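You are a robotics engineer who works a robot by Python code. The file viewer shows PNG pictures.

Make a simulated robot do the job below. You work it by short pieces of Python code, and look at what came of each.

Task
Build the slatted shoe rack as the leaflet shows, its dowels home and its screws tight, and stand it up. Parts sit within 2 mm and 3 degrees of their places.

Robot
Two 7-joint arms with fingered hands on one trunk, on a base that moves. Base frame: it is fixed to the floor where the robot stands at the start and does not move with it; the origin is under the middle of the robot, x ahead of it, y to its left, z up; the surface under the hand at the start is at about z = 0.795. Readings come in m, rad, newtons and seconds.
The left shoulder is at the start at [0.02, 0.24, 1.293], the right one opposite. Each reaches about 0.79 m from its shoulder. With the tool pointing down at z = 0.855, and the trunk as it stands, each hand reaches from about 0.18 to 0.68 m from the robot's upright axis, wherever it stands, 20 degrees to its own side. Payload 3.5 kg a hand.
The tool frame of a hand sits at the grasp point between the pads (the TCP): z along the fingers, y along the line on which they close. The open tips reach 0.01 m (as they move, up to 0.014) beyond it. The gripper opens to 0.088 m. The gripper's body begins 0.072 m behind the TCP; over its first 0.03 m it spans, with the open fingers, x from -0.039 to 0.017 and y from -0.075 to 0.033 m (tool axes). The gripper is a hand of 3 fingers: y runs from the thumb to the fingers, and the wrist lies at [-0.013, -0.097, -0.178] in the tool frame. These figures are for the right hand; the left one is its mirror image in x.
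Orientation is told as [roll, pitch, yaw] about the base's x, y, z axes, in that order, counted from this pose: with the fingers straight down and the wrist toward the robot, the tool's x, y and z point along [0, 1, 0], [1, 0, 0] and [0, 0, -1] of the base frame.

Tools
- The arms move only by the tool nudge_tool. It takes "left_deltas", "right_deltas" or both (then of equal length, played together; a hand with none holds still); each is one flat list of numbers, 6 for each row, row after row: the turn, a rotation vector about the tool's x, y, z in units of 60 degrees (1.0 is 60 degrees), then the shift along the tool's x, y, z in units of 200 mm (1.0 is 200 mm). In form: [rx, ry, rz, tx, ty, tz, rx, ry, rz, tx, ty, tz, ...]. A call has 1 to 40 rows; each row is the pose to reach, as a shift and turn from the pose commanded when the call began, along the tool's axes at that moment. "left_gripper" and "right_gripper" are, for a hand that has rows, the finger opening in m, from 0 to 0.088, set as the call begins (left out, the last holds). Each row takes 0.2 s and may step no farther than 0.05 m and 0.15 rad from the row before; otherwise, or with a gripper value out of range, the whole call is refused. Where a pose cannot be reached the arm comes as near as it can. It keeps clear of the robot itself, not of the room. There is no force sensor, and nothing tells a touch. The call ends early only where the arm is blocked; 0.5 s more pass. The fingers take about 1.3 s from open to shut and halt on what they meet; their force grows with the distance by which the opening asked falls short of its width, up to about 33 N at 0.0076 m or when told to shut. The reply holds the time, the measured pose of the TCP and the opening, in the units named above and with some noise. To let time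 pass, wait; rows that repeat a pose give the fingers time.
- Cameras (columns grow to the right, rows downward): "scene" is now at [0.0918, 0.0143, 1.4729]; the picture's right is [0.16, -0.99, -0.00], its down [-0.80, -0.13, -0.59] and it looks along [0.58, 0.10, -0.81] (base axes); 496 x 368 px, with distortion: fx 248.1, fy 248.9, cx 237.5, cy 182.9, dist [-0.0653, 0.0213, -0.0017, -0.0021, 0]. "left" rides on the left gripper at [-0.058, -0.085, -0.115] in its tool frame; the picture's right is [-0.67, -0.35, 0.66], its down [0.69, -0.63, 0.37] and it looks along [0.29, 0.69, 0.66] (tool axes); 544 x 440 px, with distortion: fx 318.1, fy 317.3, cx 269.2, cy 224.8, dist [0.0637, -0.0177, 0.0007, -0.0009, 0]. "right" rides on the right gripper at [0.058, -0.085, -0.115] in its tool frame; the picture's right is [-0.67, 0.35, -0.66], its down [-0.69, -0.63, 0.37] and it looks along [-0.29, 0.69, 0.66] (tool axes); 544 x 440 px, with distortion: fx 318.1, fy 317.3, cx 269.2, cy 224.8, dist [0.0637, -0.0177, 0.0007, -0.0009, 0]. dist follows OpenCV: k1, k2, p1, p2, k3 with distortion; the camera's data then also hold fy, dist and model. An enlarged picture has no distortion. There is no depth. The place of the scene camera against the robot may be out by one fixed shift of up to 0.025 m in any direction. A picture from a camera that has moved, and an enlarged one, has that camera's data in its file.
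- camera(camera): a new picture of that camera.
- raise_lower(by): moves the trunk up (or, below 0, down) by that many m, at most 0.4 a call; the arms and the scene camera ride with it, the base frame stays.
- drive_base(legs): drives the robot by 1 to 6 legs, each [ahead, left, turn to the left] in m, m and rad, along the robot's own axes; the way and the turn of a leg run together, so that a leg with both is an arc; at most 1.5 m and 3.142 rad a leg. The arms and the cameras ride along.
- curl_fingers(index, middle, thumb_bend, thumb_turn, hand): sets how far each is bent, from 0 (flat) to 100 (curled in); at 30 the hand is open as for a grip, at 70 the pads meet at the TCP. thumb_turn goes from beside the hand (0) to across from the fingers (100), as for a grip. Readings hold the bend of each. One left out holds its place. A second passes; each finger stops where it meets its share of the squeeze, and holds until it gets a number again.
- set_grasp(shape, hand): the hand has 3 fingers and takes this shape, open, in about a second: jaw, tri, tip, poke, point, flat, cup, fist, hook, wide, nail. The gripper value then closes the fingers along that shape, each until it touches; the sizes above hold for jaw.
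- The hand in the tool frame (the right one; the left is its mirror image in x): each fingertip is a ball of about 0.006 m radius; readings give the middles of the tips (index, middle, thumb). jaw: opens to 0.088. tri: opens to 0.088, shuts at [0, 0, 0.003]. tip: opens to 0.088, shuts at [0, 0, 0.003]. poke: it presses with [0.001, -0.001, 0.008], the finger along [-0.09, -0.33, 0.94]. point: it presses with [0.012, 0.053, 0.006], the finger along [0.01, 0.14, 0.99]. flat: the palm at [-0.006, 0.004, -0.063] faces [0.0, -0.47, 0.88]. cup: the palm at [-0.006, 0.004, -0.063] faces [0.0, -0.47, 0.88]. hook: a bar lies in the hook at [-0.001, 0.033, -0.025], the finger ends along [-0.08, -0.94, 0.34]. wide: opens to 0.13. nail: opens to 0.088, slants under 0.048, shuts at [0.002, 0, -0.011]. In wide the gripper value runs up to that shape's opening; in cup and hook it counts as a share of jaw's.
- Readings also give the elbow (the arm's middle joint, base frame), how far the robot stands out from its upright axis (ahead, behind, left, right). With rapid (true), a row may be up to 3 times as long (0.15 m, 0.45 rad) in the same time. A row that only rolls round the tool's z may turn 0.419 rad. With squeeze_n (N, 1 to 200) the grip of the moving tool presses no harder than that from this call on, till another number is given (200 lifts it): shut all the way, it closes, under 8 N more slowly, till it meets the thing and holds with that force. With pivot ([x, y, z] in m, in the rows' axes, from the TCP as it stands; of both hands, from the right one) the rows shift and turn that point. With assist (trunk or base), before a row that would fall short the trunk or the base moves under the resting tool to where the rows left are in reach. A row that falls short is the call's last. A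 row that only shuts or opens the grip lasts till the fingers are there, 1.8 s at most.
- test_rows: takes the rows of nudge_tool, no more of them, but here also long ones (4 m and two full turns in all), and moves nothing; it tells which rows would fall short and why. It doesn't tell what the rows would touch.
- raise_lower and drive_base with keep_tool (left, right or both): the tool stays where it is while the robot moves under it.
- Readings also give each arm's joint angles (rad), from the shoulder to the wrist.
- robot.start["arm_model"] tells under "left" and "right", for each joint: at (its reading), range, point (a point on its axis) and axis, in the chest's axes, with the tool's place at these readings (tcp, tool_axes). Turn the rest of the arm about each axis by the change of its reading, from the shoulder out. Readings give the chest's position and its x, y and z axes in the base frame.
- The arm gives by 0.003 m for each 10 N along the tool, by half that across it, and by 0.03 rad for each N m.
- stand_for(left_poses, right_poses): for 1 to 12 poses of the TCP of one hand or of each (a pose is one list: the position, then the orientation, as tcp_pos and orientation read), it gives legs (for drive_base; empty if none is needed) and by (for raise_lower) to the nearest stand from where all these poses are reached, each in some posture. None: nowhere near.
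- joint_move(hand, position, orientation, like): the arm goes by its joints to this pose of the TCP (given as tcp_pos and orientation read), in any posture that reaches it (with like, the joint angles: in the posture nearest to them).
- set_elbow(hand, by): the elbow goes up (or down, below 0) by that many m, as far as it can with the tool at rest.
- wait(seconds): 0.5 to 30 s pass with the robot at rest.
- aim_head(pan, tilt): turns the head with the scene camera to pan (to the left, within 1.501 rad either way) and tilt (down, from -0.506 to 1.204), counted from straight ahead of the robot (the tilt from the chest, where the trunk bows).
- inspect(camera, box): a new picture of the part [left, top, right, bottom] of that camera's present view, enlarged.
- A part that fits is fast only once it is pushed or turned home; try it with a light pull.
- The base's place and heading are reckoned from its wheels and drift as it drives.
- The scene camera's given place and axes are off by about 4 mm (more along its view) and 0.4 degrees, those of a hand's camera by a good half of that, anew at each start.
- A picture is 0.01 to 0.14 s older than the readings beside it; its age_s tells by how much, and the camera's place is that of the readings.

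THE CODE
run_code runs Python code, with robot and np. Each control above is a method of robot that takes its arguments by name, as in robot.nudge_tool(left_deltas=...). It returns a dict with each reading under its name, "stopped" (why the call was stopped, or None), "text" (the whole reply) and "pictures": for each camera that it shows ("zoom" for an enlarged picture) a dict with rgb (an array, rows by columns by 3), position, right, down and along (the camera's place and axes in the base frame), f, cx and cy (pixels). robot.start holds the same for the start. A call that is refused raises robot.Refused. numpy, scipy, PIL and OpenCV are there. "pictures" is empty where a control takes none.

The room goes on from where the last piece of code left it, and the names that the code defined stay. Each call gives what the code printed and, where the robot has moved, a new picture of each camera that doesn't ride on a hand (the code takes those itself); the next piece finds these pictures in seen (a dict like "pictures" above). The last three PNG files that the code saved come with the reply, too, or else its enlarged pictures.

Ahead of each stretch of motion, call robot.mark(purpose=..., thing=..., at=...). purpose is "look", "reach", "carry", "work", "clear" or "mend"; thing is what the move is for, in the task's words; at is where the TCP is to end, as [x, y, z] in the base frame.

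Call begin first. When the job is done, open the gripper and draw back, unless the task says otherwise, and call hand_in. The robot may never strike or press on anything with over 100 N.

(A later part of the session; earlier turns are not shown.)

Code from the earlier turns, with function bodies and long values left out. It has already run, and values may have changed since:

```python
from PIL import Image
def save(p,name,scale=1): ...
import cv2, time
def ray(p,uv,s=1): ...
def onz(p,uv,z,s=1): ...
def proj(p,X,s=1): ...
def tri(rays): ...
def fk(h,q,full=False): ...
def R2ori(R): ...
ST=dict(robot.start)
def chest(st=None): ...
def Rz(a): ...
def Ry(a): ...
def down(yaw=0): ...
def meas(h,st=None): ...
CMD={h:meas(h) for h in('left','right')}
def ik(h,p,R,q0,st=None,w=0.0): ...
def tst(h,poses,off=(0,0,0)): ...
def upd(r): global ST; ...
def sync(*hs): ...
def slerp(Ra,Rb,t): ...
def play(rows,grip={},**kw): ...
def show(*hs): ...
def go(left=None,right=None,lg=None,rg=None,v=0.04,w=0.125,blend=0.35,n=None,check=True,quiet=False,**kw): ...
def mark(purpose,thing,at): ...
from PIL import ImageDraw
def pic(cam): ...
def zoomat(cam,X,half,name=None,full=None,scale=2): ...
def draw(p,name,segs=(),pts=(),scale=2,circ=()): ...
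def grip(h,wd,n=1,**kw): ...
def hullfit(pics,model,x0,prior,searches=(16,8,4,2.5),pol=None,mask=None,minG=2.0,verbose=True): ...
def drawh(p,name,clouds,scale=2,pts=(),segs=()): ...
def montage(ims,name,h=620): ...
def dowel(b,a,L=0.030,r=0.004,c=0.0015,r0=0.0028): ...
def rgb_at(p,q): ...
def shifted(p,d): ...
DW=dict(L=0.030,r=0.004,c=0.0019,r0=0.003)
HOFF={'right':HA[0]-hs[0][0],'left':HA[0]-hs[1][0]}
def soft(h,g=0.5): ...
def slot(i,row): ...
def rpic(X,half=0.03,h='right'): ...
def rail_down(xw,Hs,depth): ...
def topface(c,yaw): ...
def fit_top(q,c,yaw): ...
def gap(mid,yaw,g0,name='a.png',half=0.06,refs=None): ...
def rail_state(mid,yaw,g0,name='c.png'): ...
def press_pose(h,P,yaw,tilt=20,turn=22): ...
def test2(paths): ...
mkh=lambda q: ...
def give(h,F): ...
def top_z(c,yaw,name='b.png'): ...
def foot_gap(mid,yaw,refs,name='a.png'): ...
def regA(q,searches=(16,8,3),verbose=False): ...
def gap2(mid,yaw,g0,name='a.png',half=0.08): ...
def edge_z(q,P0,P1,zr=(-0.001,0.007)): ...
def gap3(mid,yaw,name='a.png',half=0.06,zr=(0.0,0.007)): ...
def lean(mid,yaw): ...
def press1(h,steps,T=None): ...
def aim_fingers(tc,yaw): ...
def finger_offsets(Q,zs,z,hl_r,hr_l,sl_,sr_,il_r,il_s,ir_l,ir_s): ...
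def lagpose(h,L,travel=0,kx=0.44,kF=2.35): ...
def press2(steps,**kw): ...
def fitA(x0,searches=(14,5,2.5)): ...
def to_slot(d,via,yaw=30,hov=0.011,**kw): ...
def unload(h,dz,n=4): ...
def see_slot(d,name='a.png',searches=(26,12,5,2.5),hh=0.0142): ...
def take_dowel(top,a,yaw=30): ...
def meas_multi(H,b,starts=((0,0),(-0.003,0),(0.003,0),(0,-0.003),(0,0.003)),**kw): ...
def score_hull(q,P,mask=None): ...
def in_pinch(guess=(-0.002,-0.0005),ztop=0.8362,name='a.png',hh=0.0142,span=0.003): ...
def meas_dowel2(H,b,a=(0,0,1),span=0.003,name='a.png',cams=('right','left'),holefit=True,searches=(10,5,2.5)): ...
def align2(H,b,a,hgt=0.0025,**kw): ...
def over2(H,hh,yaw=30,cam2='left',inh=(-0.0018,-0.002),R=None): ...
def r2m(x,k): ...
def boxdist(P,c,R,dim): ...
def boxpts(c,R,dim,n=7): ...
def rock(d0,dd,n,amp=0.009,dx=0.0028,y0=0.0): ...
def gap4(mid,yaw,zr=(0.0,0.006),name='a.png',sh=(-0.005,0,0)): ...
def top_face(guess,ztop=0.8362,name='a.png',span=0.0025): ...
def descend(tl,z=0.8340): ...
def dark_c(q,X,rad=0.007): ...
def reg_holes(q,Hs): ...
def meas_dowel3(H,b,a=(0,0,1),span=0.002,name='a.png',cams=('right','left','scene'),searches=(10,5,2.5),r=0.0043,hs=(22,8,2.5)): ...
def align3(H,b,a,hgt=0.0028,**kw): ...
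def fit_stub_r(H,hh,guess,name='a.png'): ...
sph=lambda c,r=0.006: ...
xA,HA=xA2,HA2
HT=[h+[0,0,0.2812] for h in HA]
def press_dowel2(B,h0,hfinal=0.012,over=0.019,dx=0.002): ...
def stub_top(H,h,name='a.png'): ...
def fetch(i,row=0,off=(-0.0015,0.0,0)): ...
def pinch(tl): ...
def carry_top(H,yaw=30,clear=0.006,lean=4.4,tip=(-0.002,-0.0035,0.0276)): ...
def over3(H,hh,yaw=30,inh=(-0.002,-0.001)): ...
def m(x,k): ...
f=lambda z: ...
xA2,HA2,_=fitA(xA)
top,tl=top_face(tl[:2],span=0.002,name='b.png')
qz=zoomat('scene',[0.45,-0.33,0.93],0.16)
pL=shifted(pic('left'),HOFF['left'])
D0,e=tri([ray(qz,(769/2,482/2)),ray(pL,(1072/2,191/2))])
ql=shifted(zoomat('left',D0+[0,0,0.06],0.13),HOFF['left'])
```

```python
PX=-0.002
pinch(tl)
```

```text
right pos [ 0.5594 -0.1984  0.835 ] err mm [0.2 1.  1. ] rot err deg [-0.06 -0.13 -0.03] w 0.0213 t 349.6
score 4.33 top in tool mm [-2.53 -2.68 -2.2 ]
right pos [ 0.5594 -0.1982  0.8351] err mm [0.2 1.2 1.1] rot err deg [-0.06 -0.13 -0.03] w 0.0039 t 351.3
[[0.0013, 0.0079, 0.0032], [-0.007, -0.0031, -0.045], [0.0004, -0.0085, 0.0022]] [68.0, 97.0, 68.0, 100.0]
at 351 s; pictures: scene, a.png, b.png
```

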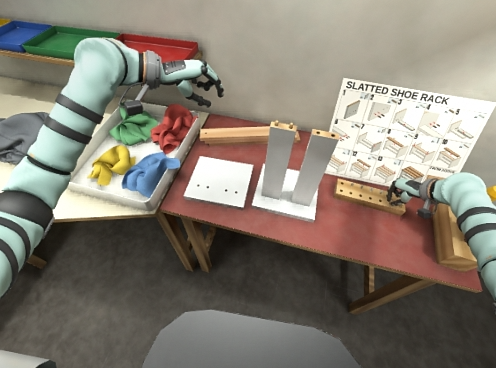

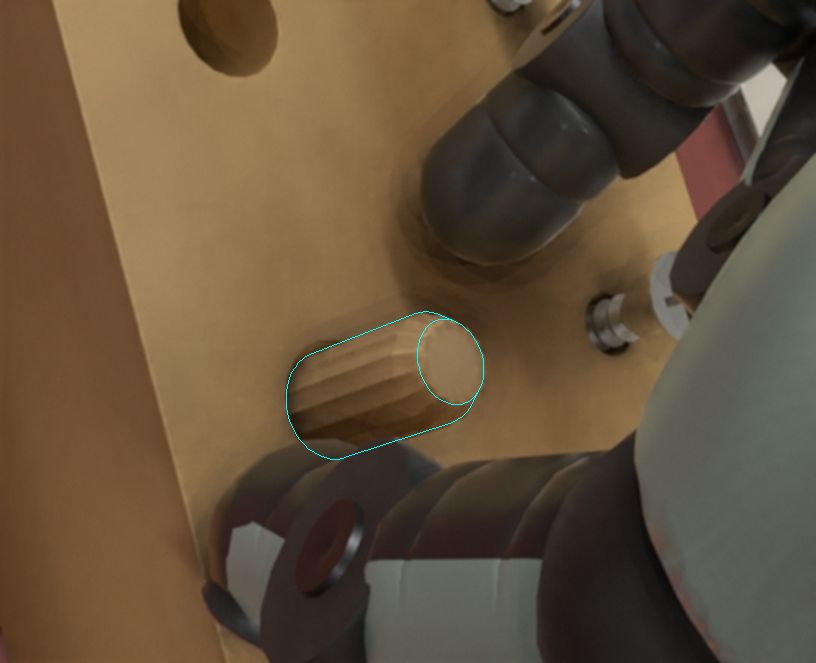

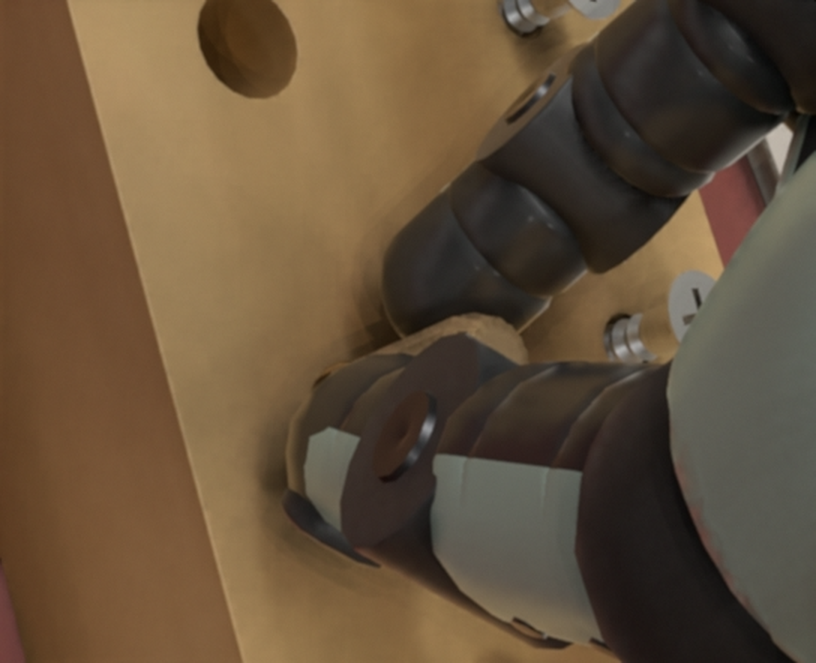

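```python
pc,Rc=CMD['right']; mark('carry','dowel',HT[2]+[0,0,0.034])
play({'right':[(pc+[0,0,z],Rc) for z in(0.002,0.006,0.010)]}); show('right'); print(ST['right_fingertips'])
save(rpic(CMD['right'][0]+[0,0,-0.004]),'a.png',1.5)
zoomat('scene',CMD['right'][0],0.03,'b.png'); zoomat('left',CMD['right'][0],0.03,'c.png',scale=1.5)
```

```text
right pos [ 0.5589 -0.2001  0.8469] err mm [-0.3 -0.7  2.9] rot err deg [-0.06 -0.13 -0.03] w 0.0039 t 352.3
[[0.0013, 0.0079, 0.0032], [-0.007, -0.0031, -0.045], [-0.0005, -0.0094, 0.0027]]
at 352 s; pictures: scene, a.png, b.png, c.png
```

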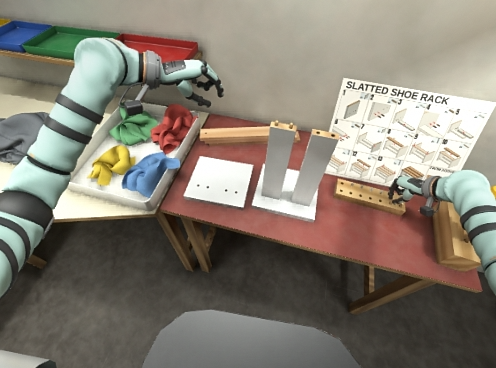

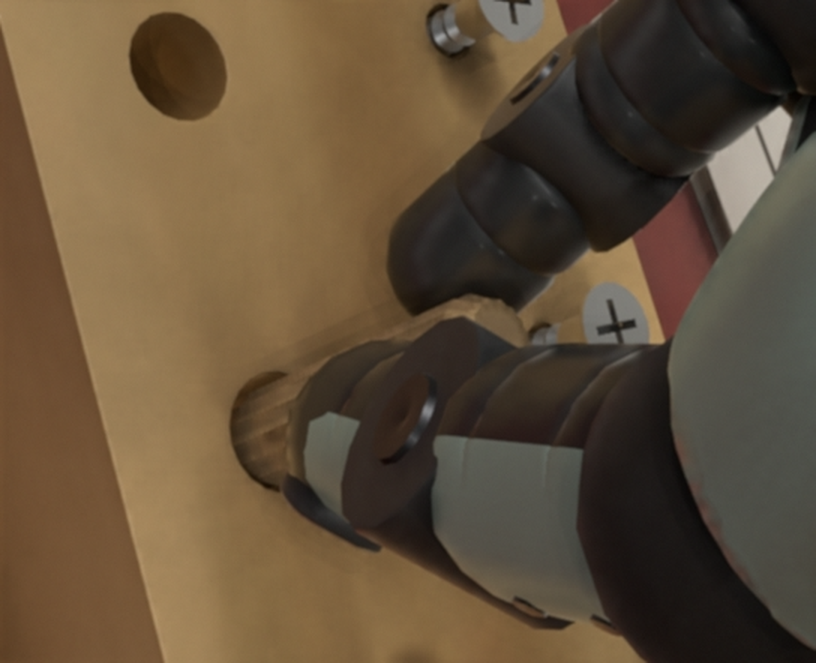

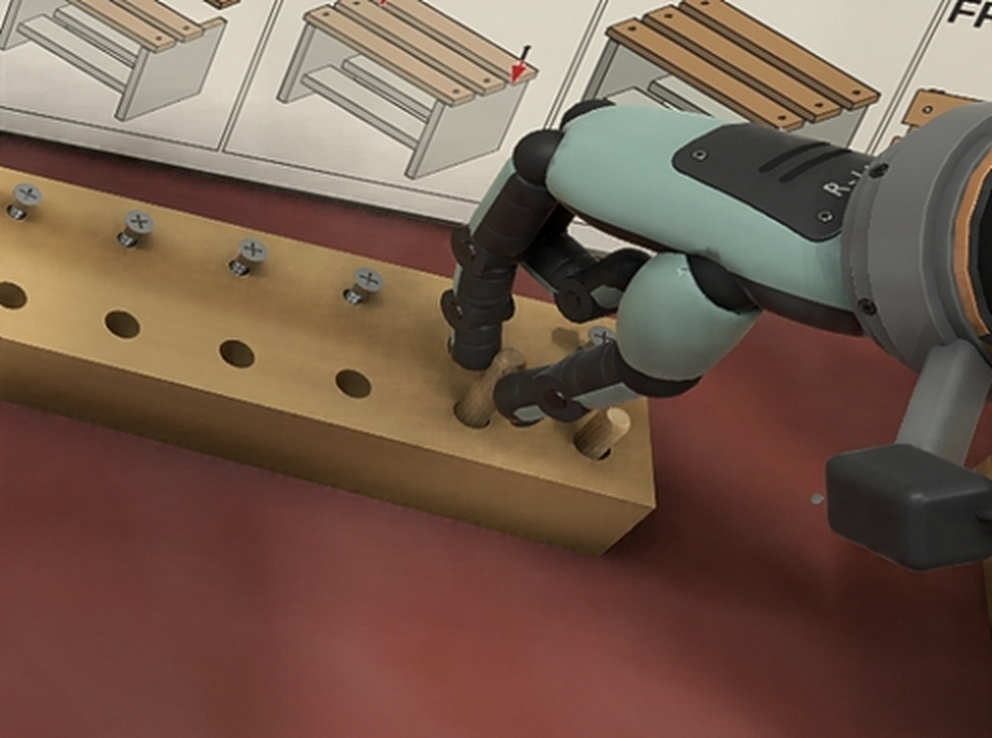

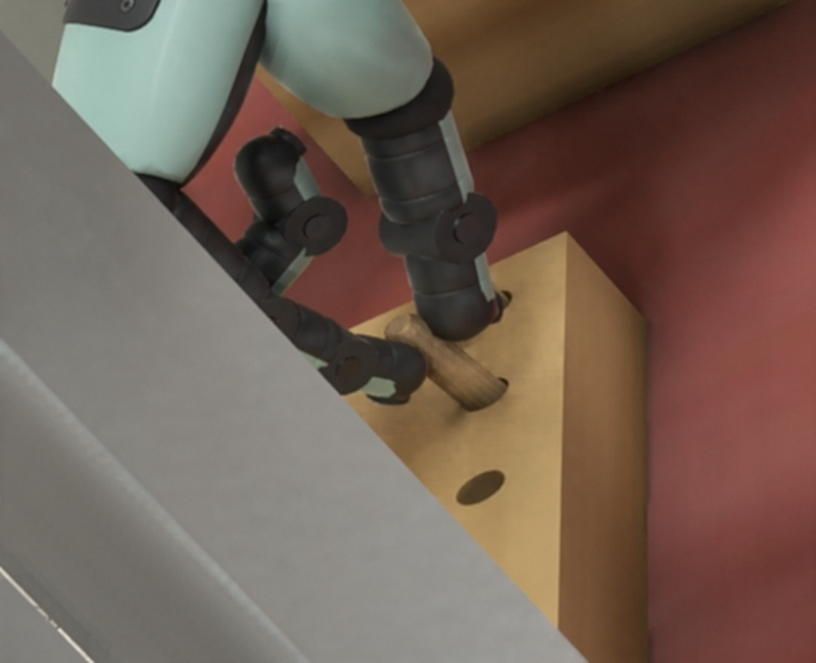

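```python
RT=np.array([0.0003,-0.0012,0]); H=HT[2]; HOFF['right']=np.array([0.002,0.001,0])
b=carry_top(H,tip=(-0.003,-0.0035,0.028))
b,a=meas_dowel3(H,b,span=0.003)
```

```text
right pos [0.5285 0.0947 1.1262] err mm [ 2.1  4.3 -0.7] rot err deg [-0.38  0.43 -0.33] w 0.0002 t 357.0
  inliers [[(32, 36)]]
  hole shift right [-0.1726 -0.3062]
  inliers [[(22, 28)]]
  hole shift left [-1.3125  4.8821]
  inliers [[(18, 18)]]
  hole shift scene [ 0.1333 -0.3718]
score [21. 12.  4.] tip - hole mm [-5.87  1.07  8.48] tilt deg [15.8 -0. ]
at 357 s; pictures: scene, a.png
```

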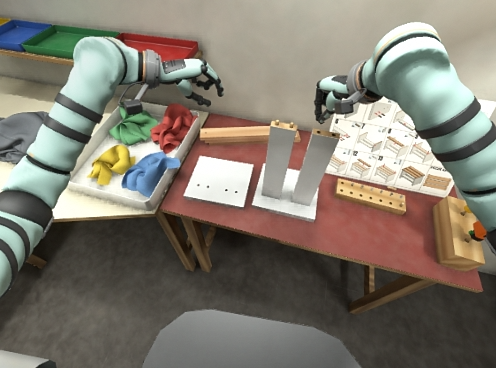

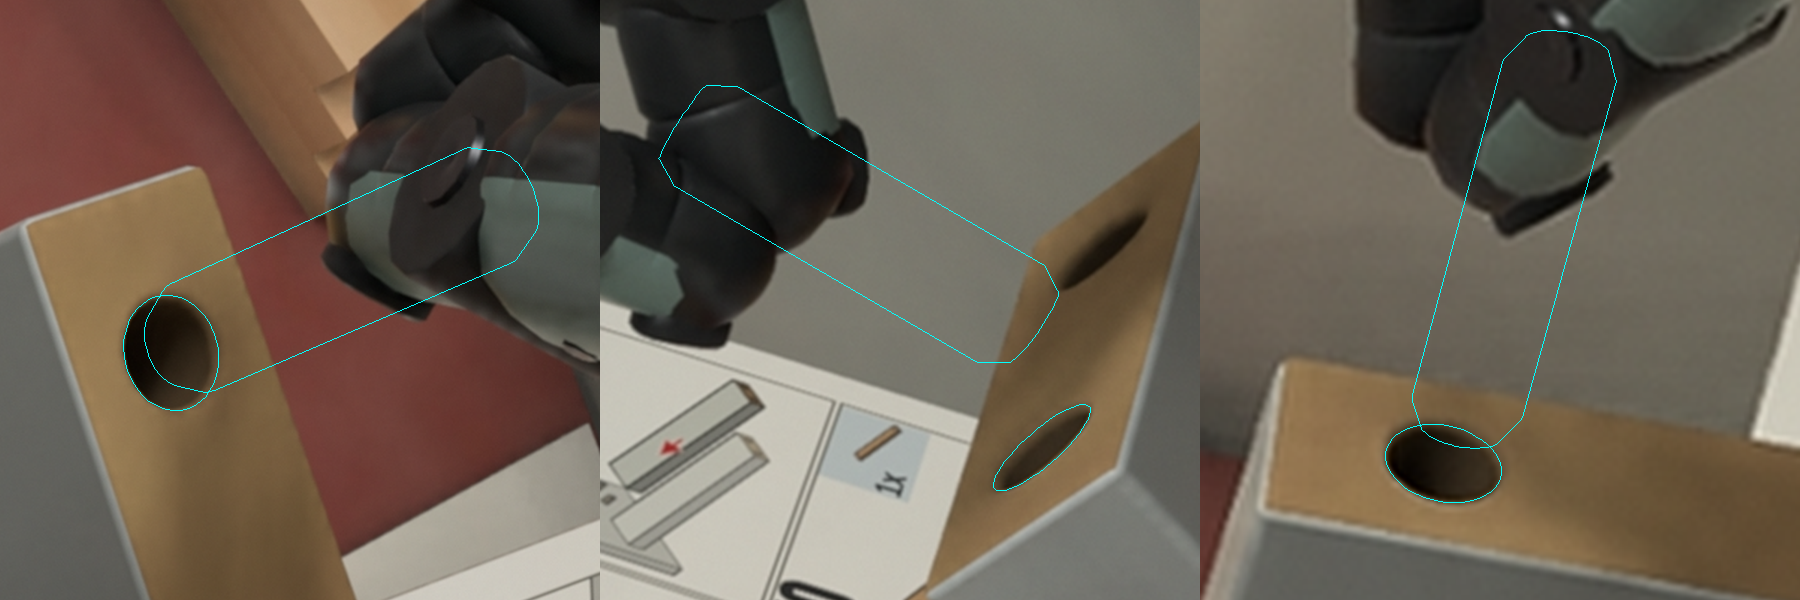

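```python
zoomat('scene',[0.55,-0.2,0.8],0.2,'a.png'); save(pic('scene'),'b.png',2.4); zoomat('scene',[0.5,0.02,0.8],0.2,'c.png')
```

```text
at 357 s; pictures: a.png, b.png, c.png
```

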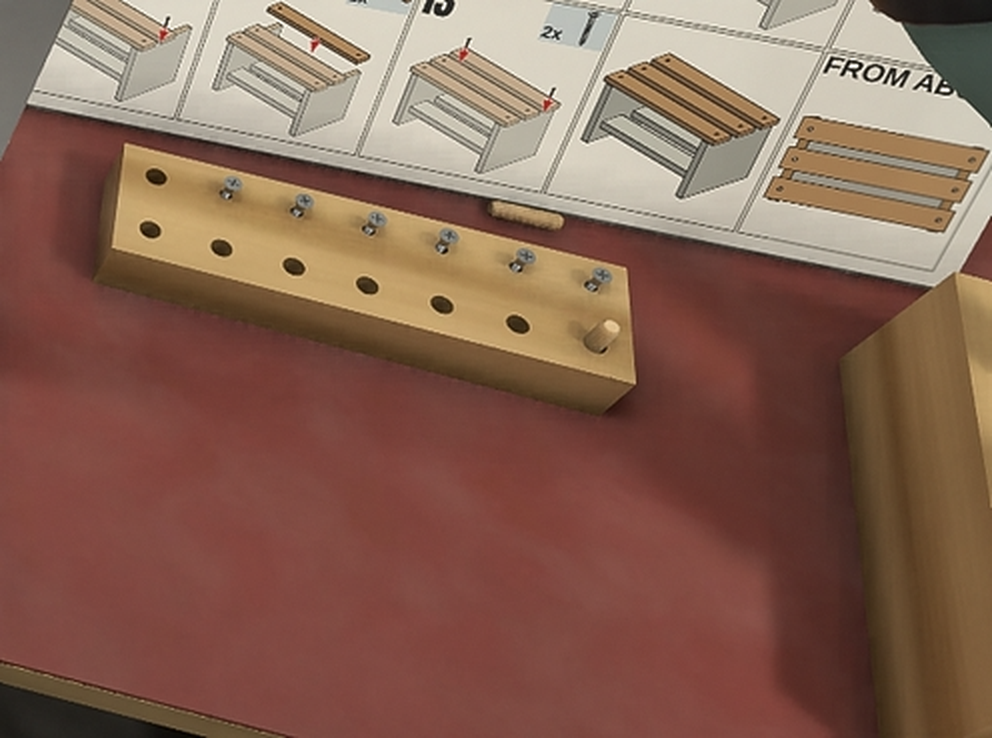

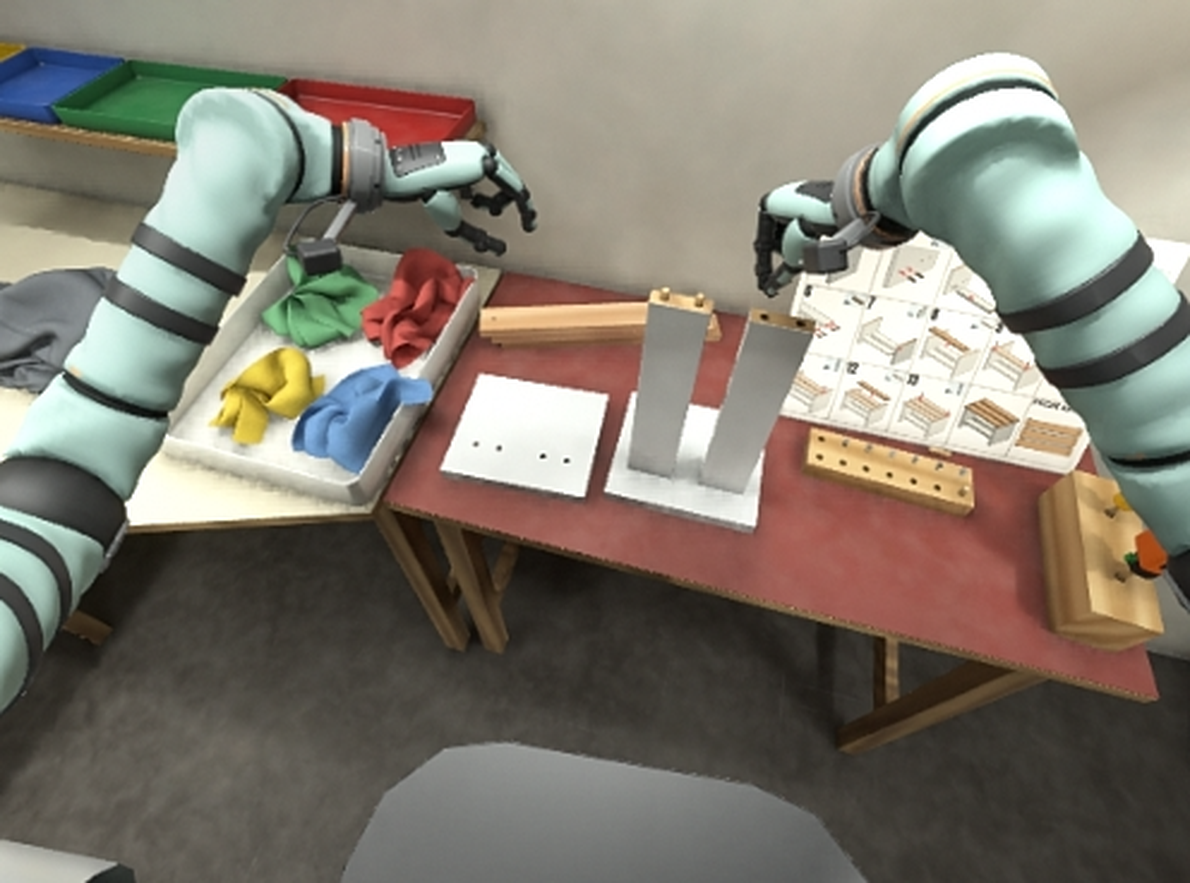

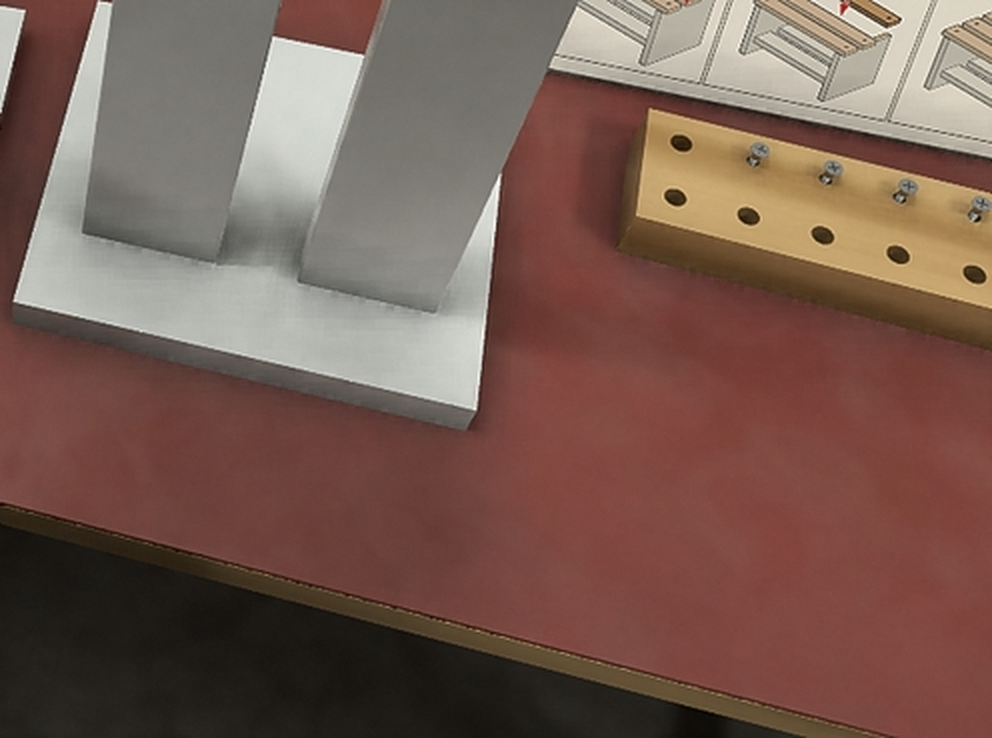

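```python
q=zoomat('scene',[0.63,-0.21,0.8],0.05,'a.png')
c0=onz(zoomat('scene',[0.55,-0.2,0.8],0.2),(526/2,215/2),0.7975); print(c0)
m=lambda x,k:[dowel(np.r_[x[:2],0.7975]-0.015*Rz(x[2])[:,1],Rz(x[2])[:,1],**DW)]
xd=hullfit([q],m,np.r_[c0[:2],-6],[.003,.003,5],searches=(10,5,2.5)); print(xd)
drawh(q,'a.png',m(xd,0),segs=[(np.array([0.667,0.014,0.7935]),np.array([0.63,-0.39,0.7935]))])
for yaw in(-45,-50,-40):
    gq=np.r_[slot(6,0)[:2],0.834]; print(yaw,tst('right',[(np.array([0.54,-0.05,1.15]),down(10)),(gq+[0,0,0.1],down(yaw)),(gq,down(yaw))]))
for tilt in(0,15,25,35):
    R=Rz(xd[2])@Ry(-tilt)@down(-90); gq=np.r_[xd[:2],0.803]
    print(tilt,R[:,2],tst('right',[(np.array([0.54,-0.05,1.15]),down(0)),(gq+[0,0,0.1],R),(gq,R)]))
```

```text
[ 0.6369 -0.2357  0.7975]
  inliers [[(32, 35)]]
[ 0.638  -0.2364 -6.2338]
-45 every row is in reach
-50 every row is in reach
-40 every row is in reach
0 [ 0.  0. -1.] right hand would fall short: row 2, 3 (row 2: the arm is stretched; short by 0.049 m and 0.244 rad; the last pose is in reach with the trunk moved by -0.25 m; with assist the robot looks for a place from which the rows are in reach)
15 [ 0.2573 -0.0281 -0.9659] right hand would fall short: row 2, 3 (row 2: the arm is stretched; short by 0.012 m and 0.052 rad; the last pose is in reach with the trunk moved by -0.15 m; with assist the robot looks for a place from which the rows are in reach)
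25 [ 0.4201 -0.0459 -0.9063] right hand would fall short: row 3 (row 3: the arm is stretched; short by 0.076 m and 0.0 rad; the last pose is in reach with the trunk moved by -0.15 m; with assist the robot looks for a place from which the rows are in reach)
35 [ 0.5702 -0.0623 -0.8192] right hand would fall short: row 3 (row 3: the arm is stretched; short by 0.048 m and 0.0 rad; the last pose is in reach with the trunk moved by -0.1 m; with assist the robot looks for a place from which the rows are in reach)
at 357 s; pictures: scene, a.png
```

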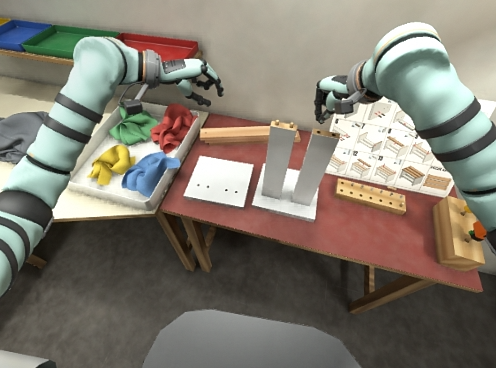

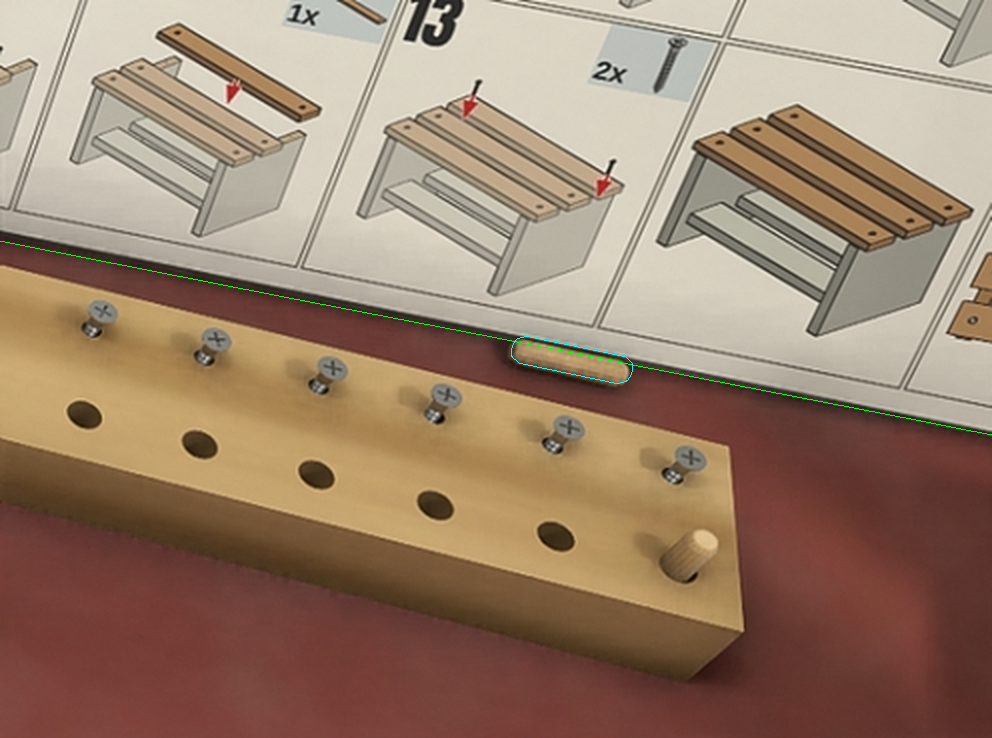

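```python
mark('mend','dowel',np.r_[xd[:2],0.81])
upd(robot.set_grasp(shape='nail',hand='right')); soft('right',0.5)
grip('right',0.018,n=1)
pc,Rc=CMD['right']
q=shifted(zoomat('left',pc+[0,0,0.03],0.09),HOFF['left']); qs=zoomat('scene',pc+[0,0,0.03],0.07)
def toolgrid(q,name,scale=2,x=0):
    pc,Rc=meas('right'); S=[]
    for y in np.arange(-0.06,0.061,0.01): S.append((pc+Rc@np.array([x,y,-0.08]),pc+Rc@np.array([x,y,0.02])))
    for z in np.arange(-0.08,0.021,0.01): S.append((pc+Rc@np.array([x,-0.06,z]),pc+Rc@np.array([x,0.06,z])))
    return draw(q,name,S,pts=[pc],scale=scale)
# rectified side view in the tool's y-z plane
def sideview(q,h='right',x=0.0,yr=(-0.07,0.07),zr=(-0.09,0.02),res=0.00015):
    pc,Rc=meas(h); ys=np.arange(yr[0],yr[1],res); zs=np.arange(zr[0],zr[1],res); Y,Z=np.meshgrid(ys,zs)
    U=proj(q,pc+np.c_[np.full(Y.size,x),Y.ravel(),Z.ravel()]@Rc.T).reshape(*Y.shape,2).astype(np.float32)
    im=Image.fromarray(cv2.remap(np.clip(q['rgb']*1.4,0,255).astype(np.uint8),U[...,0],U[...,1],cv2.INTER_CUBIC)); d=ImageDraw.Draw(im)
    for y in np.arange(-0.06,0.061,0.01): d.line([((y-yr[0])/res,0),((y-yr[0])/res,im.height)],fill=(0,255,0) if abs(y)>1e-6 else (255,0,255))
    for z in np.arange(-0.08,0.021,0.01): d.line([(0,(z-zr[0])/res),(im.width,(z-zr[0])/res)],fill=(0,255,0) if abs(z)>1e-6 else (255,0,255))
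    return im
sideview(q).save('a.png'); save(rpic(pc,0.05),'b.png',1.5)
```

```text
right pos [0.5285 0.0947 1.1262] err mm [ 0.7  1.5 -0.2] rot err deg [-0.13  0.15 -0.12] w 0.0188 t 360.5
[[0.0021, 0.0138, -0.0108], [-0.0074, -0.0029, -0.0395], [0.0015, -0.0161, -0.0126]] [72.0, 93.0, 50.0, 100.0]
at 360 s; pictures: scene, a.png, b.png
```

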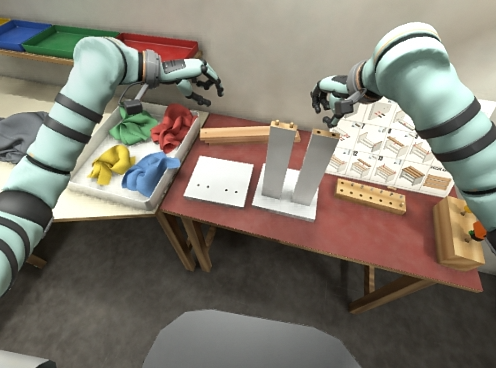

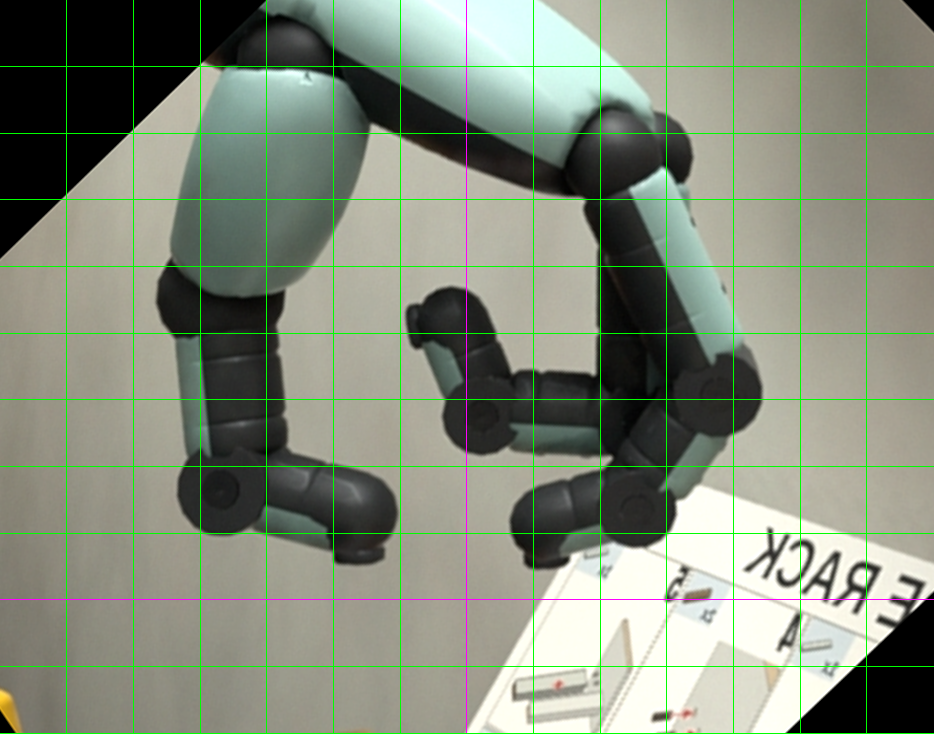

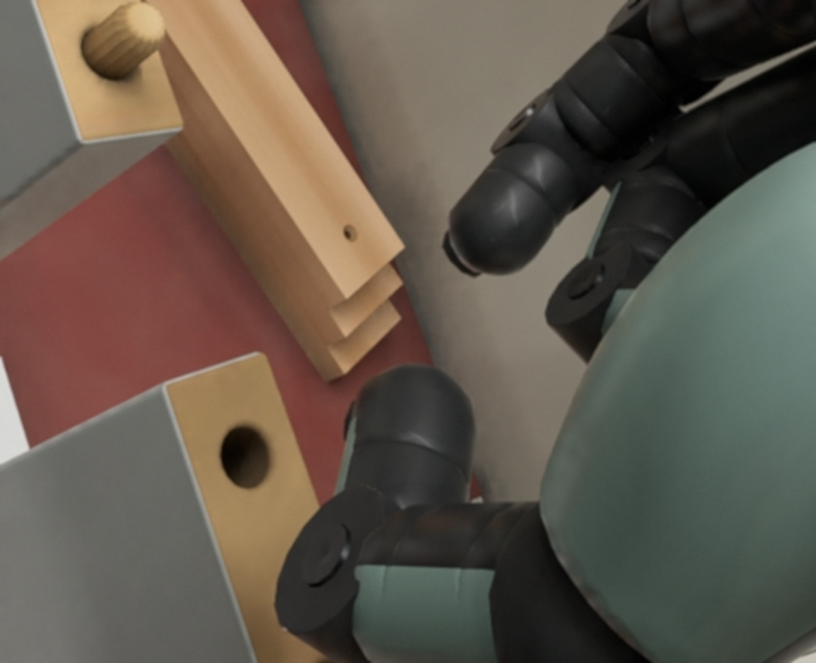

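```python
def P6(p,R): return [float(v) for v in np.r_[p,R2ori(R)]]
for tilt in(0,10,20):
    R=Rz(xd[2])@Ry(-tilt)@down(-90); gq=np.r_[xd[:2],0.7935]
    r=robot.stand_for(right_poses=[P6(gq,R),P6(gq+[-0.02,0,0.07],R),P6([0.48,-0.14,0.79],down(-70))]); print(tilt,r['text'])
    for off in([0,-0.15,0],[0.05,-0.15,0],[0.08,-0.1,0],[0.1,-0.15,0]):
        print('   ',off,tst('right',[(np.array([0.54,-0.05,1.15])+off,down(0)),(gq+[0,0,0.1],R),(gq,R)],off=off)[:150])
```

```text
0 legs: [[0.075, 0.0, 0.0]]
by: -0.3
    [0, -0.15, 0] right hand would fall short: row 2, 3 (row 2: the arm is stretched; short by 0.047 m and 0.279 rad; the last pose is in reach with the trunk moved by 
    [0.05, -0.15, 0] right hand would fall short: row 2, 3 (row 2: the arm is stretched; short by 0.008 m and 0.052 rad; the last pose is in reach with the trunk moved by 
    [0.08, -0.1, 0] right hand would fall short: row 3 (row 3: the arm is stretched; short by 0.046 m and 0.0 rad; the last pose is in reach with the trunk moved by -0.1 
    [0.1, -0.15, 0] right hand would fall short: row 3 (row 3: the arm is stretched; short by 0.024 m and 0.0 rad; the last pose is in reach with the trunk moved by -0.1 
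10 legs: []
by: -0.3
    [0, -0.15, 0] right hand would fall short: row 2, 3 (row 2: the arm is stretched; short by 0.026 m and 0.157 rad; the last pose is in reach with the trunk moved by 
    [0.05, -0.15, 0] right hand would fall short: row 3 (row 3: the arm is stretched; short by 0.061 m and 0.0 rad; the last pose is in reach with the trunk moved by -0.15
    [0.08, -0.1, 0] right hand would fall short: row 3 (row 3: the arm is stretched; short by 0.004 m and 0.0 rad; the last pose is in reach with the trunk moved by -0.1 
    [0.1, -0.15, 0] every row is in reach
20 legs: []
by: -0.3
    [0, -0.15, 0] right hand would fall short: row 2, 3 (row 2: the arm is stretched; short by 0.007 m and 0.035 rad; the last pose is in reach with the trunk moved by 
    [0.05, -0.15, 0] right hand would fall short: row 3 (row 3: the arm is stretched; short by 0.025 m and 0.0 rad; the last pose is in reach with the trunk moved by -0.1 
    [0.08, -0.1, 0] every row is in reach
    [0.1, -0.15, 0] every row is in reach
at 360 s; pictures: scene
```

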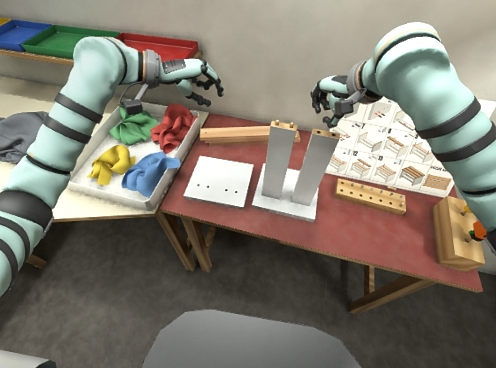

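```python
Rp=Rz(xd[2])@Ry(-15)@down(-90); gd=np.r_[xd[:2],0.7975]
mark('mend','dowel',gd)
pc,Rc=CMD['right']
go(right=[(np.array([0.53,0.0,1.14]),slerp(Rc,Rp,0.2)),(np.array([0.585,-0.2,1.06]),Rp)],rg=0.042,blend=0.45)
r=upd(robot.raise_lower(by=-0.15,keep_tool='left')); print(r['text']); sync('right'); soft('left',0.5)
print(tst('right',[(gd+[-0.01,0,0.04],Rp),(gd+[0,0,-0.006],Rp)]))
```

```text
right pos [ 0.5853 -0.2025  1.0585] err mm [ 0.3 -2.5 -1.5] rot err deg [ 0.25 -0.33  0.21] w 0.0429 t 364.8
clock: 367.5
left_tcp_pos: [0.5309, 0.3197, 1.1501]
left_orientation: [0.002, -0.562, -1.099]
left_grip_width: 0.0197
left_shape: tip
left_bend: [61.0, 93.0, 61.0, 100.0]
left_fingertips: [[0.0003, 0.0149, 0.0034], [0.0073, -0.0025, -0.0398], [-0.0006, -0.017, 0.0016]]
left_joint angles: [1.005, 0.927, -0.122, 1.81, 2.072, -1.4, 0.122]
left_elbow: [0.2833, 0.6018, 1.0558]
right_tcp_pos: [0.5844, -0.2007, 0.9118]
right_orientation: [0.268, 0.004, -1.674]
right_grip_width: 0.0429
right_shape: nail
right_bend: [58.0, 93.0, 38.0, 100.0]
right_fingertips: [[0.0005, 0.0269, -0.0106], [-0.0074, -0.0029, -0.0395], [-0.0001, -0.0275, -0.0122]]
right_joint angles: [0.984, -0.099, 0.607, 1.529, -0.316, -2.082, 1.874]
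right_elbow: [0.2972, -0.0147, 0.9421]
trunk travel left (down, up): [-0.217, 0.238]
robot x, y, heading: [0.0003, 0.1664, 0.005]
stands out: [0.637, 0.23, 0.514, 0.426]
chest position: [0.0198, 0.1665, 1.1394]
chest axes: [[0.9882, 0.0028, -0.1533], [-0.003, 1.0, -0.0009], [0.1533, 0.0013, 0.9882]]
head pan, tilt: [0.161, 0.918]
every row is in reach
at 368 s; pictures: scene
```

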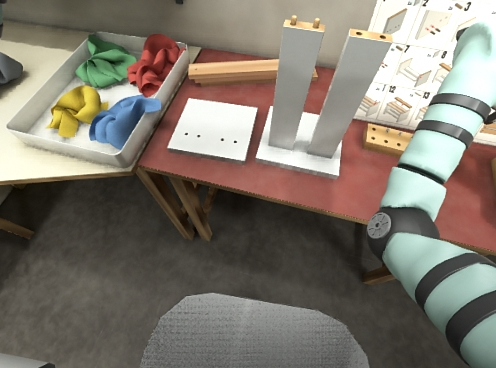

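```python
def armpts(h,q):
    x,R,P,A=fk(h,q,True); c,C=chest(); return c+P@C.T
q0=np.array(ST['right_joint angles']); print(np.round(armpts('right',q0),3))
q=q0
for p in(gd+[-0.01,0,0.04],gd+[0,0,-0.006]):
    q,e=ik('right',p,Rp,q); print(np.round(q,2),e); print(np.round(armpts('right',q)[[1,3,5]],3))
save(pic('left'),'a.png',2); save(pic('right'),'b.png',2)
```

```text
[[ 0.058 -0.006  1.135]
 [ 0.076 -0.071  1.141]
 [ 0.136 -0.051  1.076]
 [ 0.298 -0.014  0.943]
 [ 0.386 -0.037  0.973]
 [ 0.535 -0.1    1.081]
 [ 0.543 -0.134  1.039]]
[ 0.98  0.07  0.58  1.14 -0.31 -1.82  1.98] 7.817331015554702e-06
[[ 0.076 -0.071  1.141]
 [ 0.309 -0.062  0.947]
 [ 0.581 -0.134  1.006]]
[ 0.97  0.11  0.54  0.95 -0.33 -1.68  2.06] 1.638352931023786e-06
[[ 0.076 -0.071  1.141]
 [ 0.31  -0.075  0.949]
 [ 0.591 -0.134  0.96 ]]
at 368 s; pictures: a.png, b.png
```

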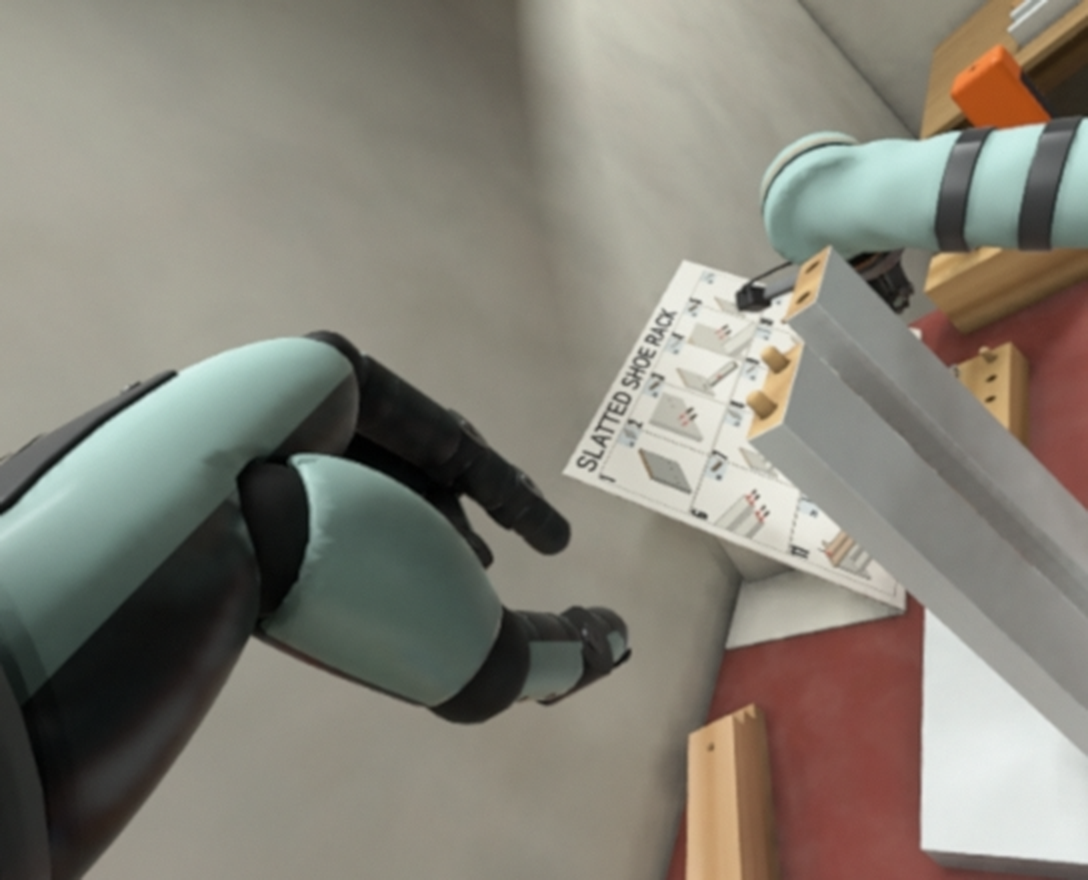

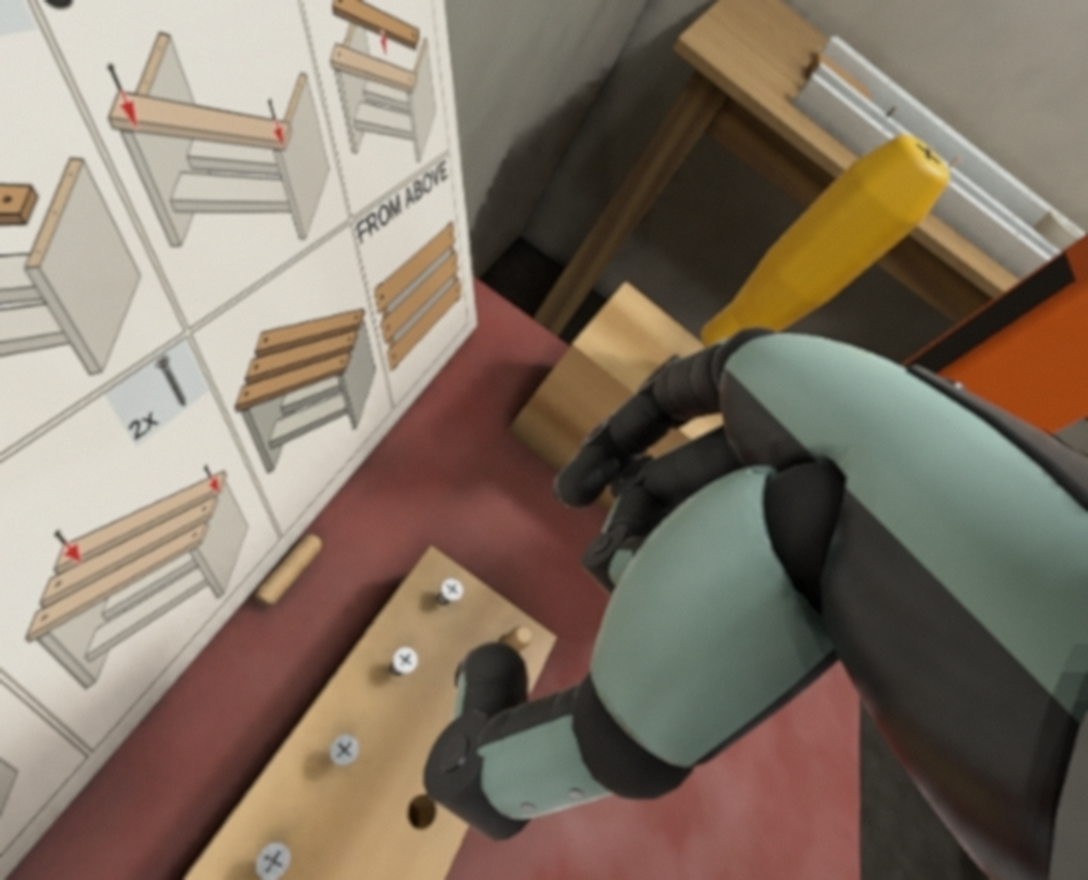

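```python
def fit_lying(x0,name='a.png',cams=('right',),zt=0.7935,searches=(20,8,3),half=0.04):
    Q=[rpic(np.r_[x0[:2],zt+0.004],half) if c=='right' else zoomat(c,np.r_[x0[:2],zt+0.004],half) for c in cams]
    m=lambda x,k:[dowel(np.r_[x[:2],zt+0.004]-0.015*Rz(x[2])[:,1],Rz(x[2])[:,1],**DW)]
    def mk(k,u,n):
        i=rgb_at(Q[k],u-3*n); return i[1]>0.62*i[0] and i[0]-i[2]>0.25*i[0]
    x=hullfit(Q,m,x0,[.003,.003,5],searches=searches,mask=mk); print('lying dowel',x)
    montage([drawh(q,None,m(x,0),scale=1.5) for q in Q],name,h=660); return x
x1=fit_lying(xd,'b.png')
NB=np.array([-0.001,-0.0005,-0.0115])   # middle between the nail-shape tips
Rp=Rz(x1[2])@Ry(-12)@down(-90); gp=np.r_[x1[:2],0.7935+0.0075]-Rp@NB
go(right=[(gp+[-0.018,0,0.06],Rp),(gp+[-0.005,0,0.022],Rp)],v=0.025); soft('right',0.4)
x2=fit_lying(x1,'a.png'); print(ST['right_elbow'])
```

```text
inliers [[(48, 54)]]
lying dowel [ 0.6405 -0.2345 -7.1865]
right pos [ 0.6401 -0.2363  0.8086] err mm [ 1.3 -0.9 -3.4] rot err deg [-0.02  0.32  0.01] w 0.0429 t 369.4
  inliers [[(29, 33)]]
lying dowel [ 0.6403 -0.2378 -7.1517]
[0.3223, -0.076, 0.9651]
at 369 s; pictures: scene, b.png, a.png
```

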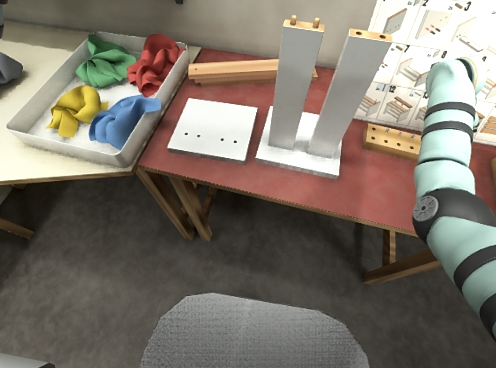

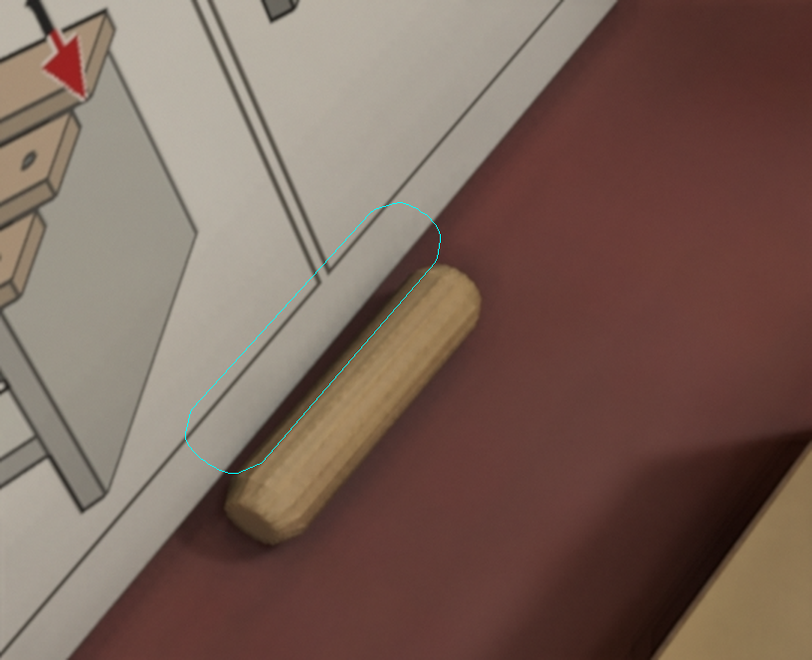

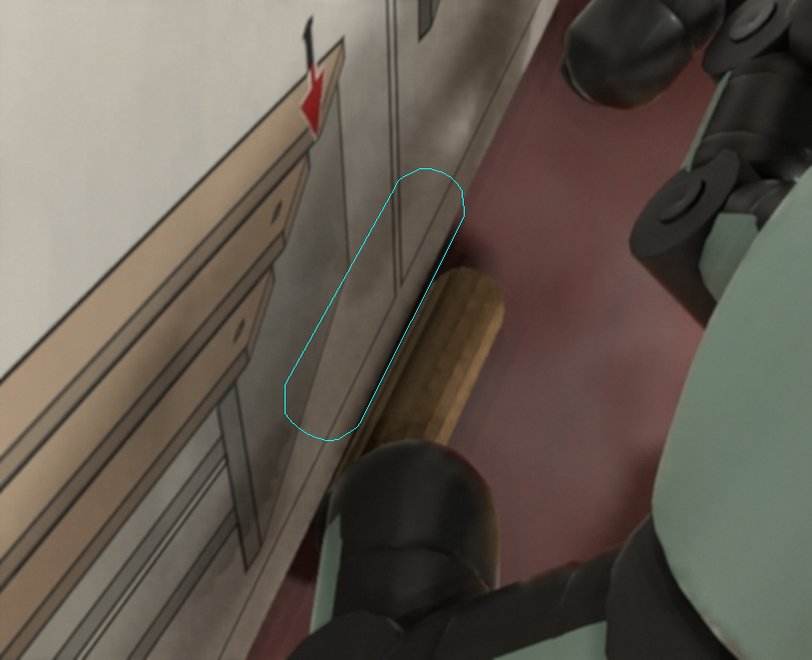

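```python
x2=fit_lying([0.6325,-0.2325,-7],'a.png',searches=(12,6,3)); pc,Rc=CMD['right']
print('dowel in tool',Rc.T@(np.r_[x2[:2],0.7975]-pc))
save(pic('right'),'b.png',2)
```

```text
inliers [[(40, 79)]]
lying dowel [ 0.6327 -0.2309 -8.7362]
dowel in tool [-0.0097 -0.004   0.0114]
at 369 s; pictures: a.png, b.png
```

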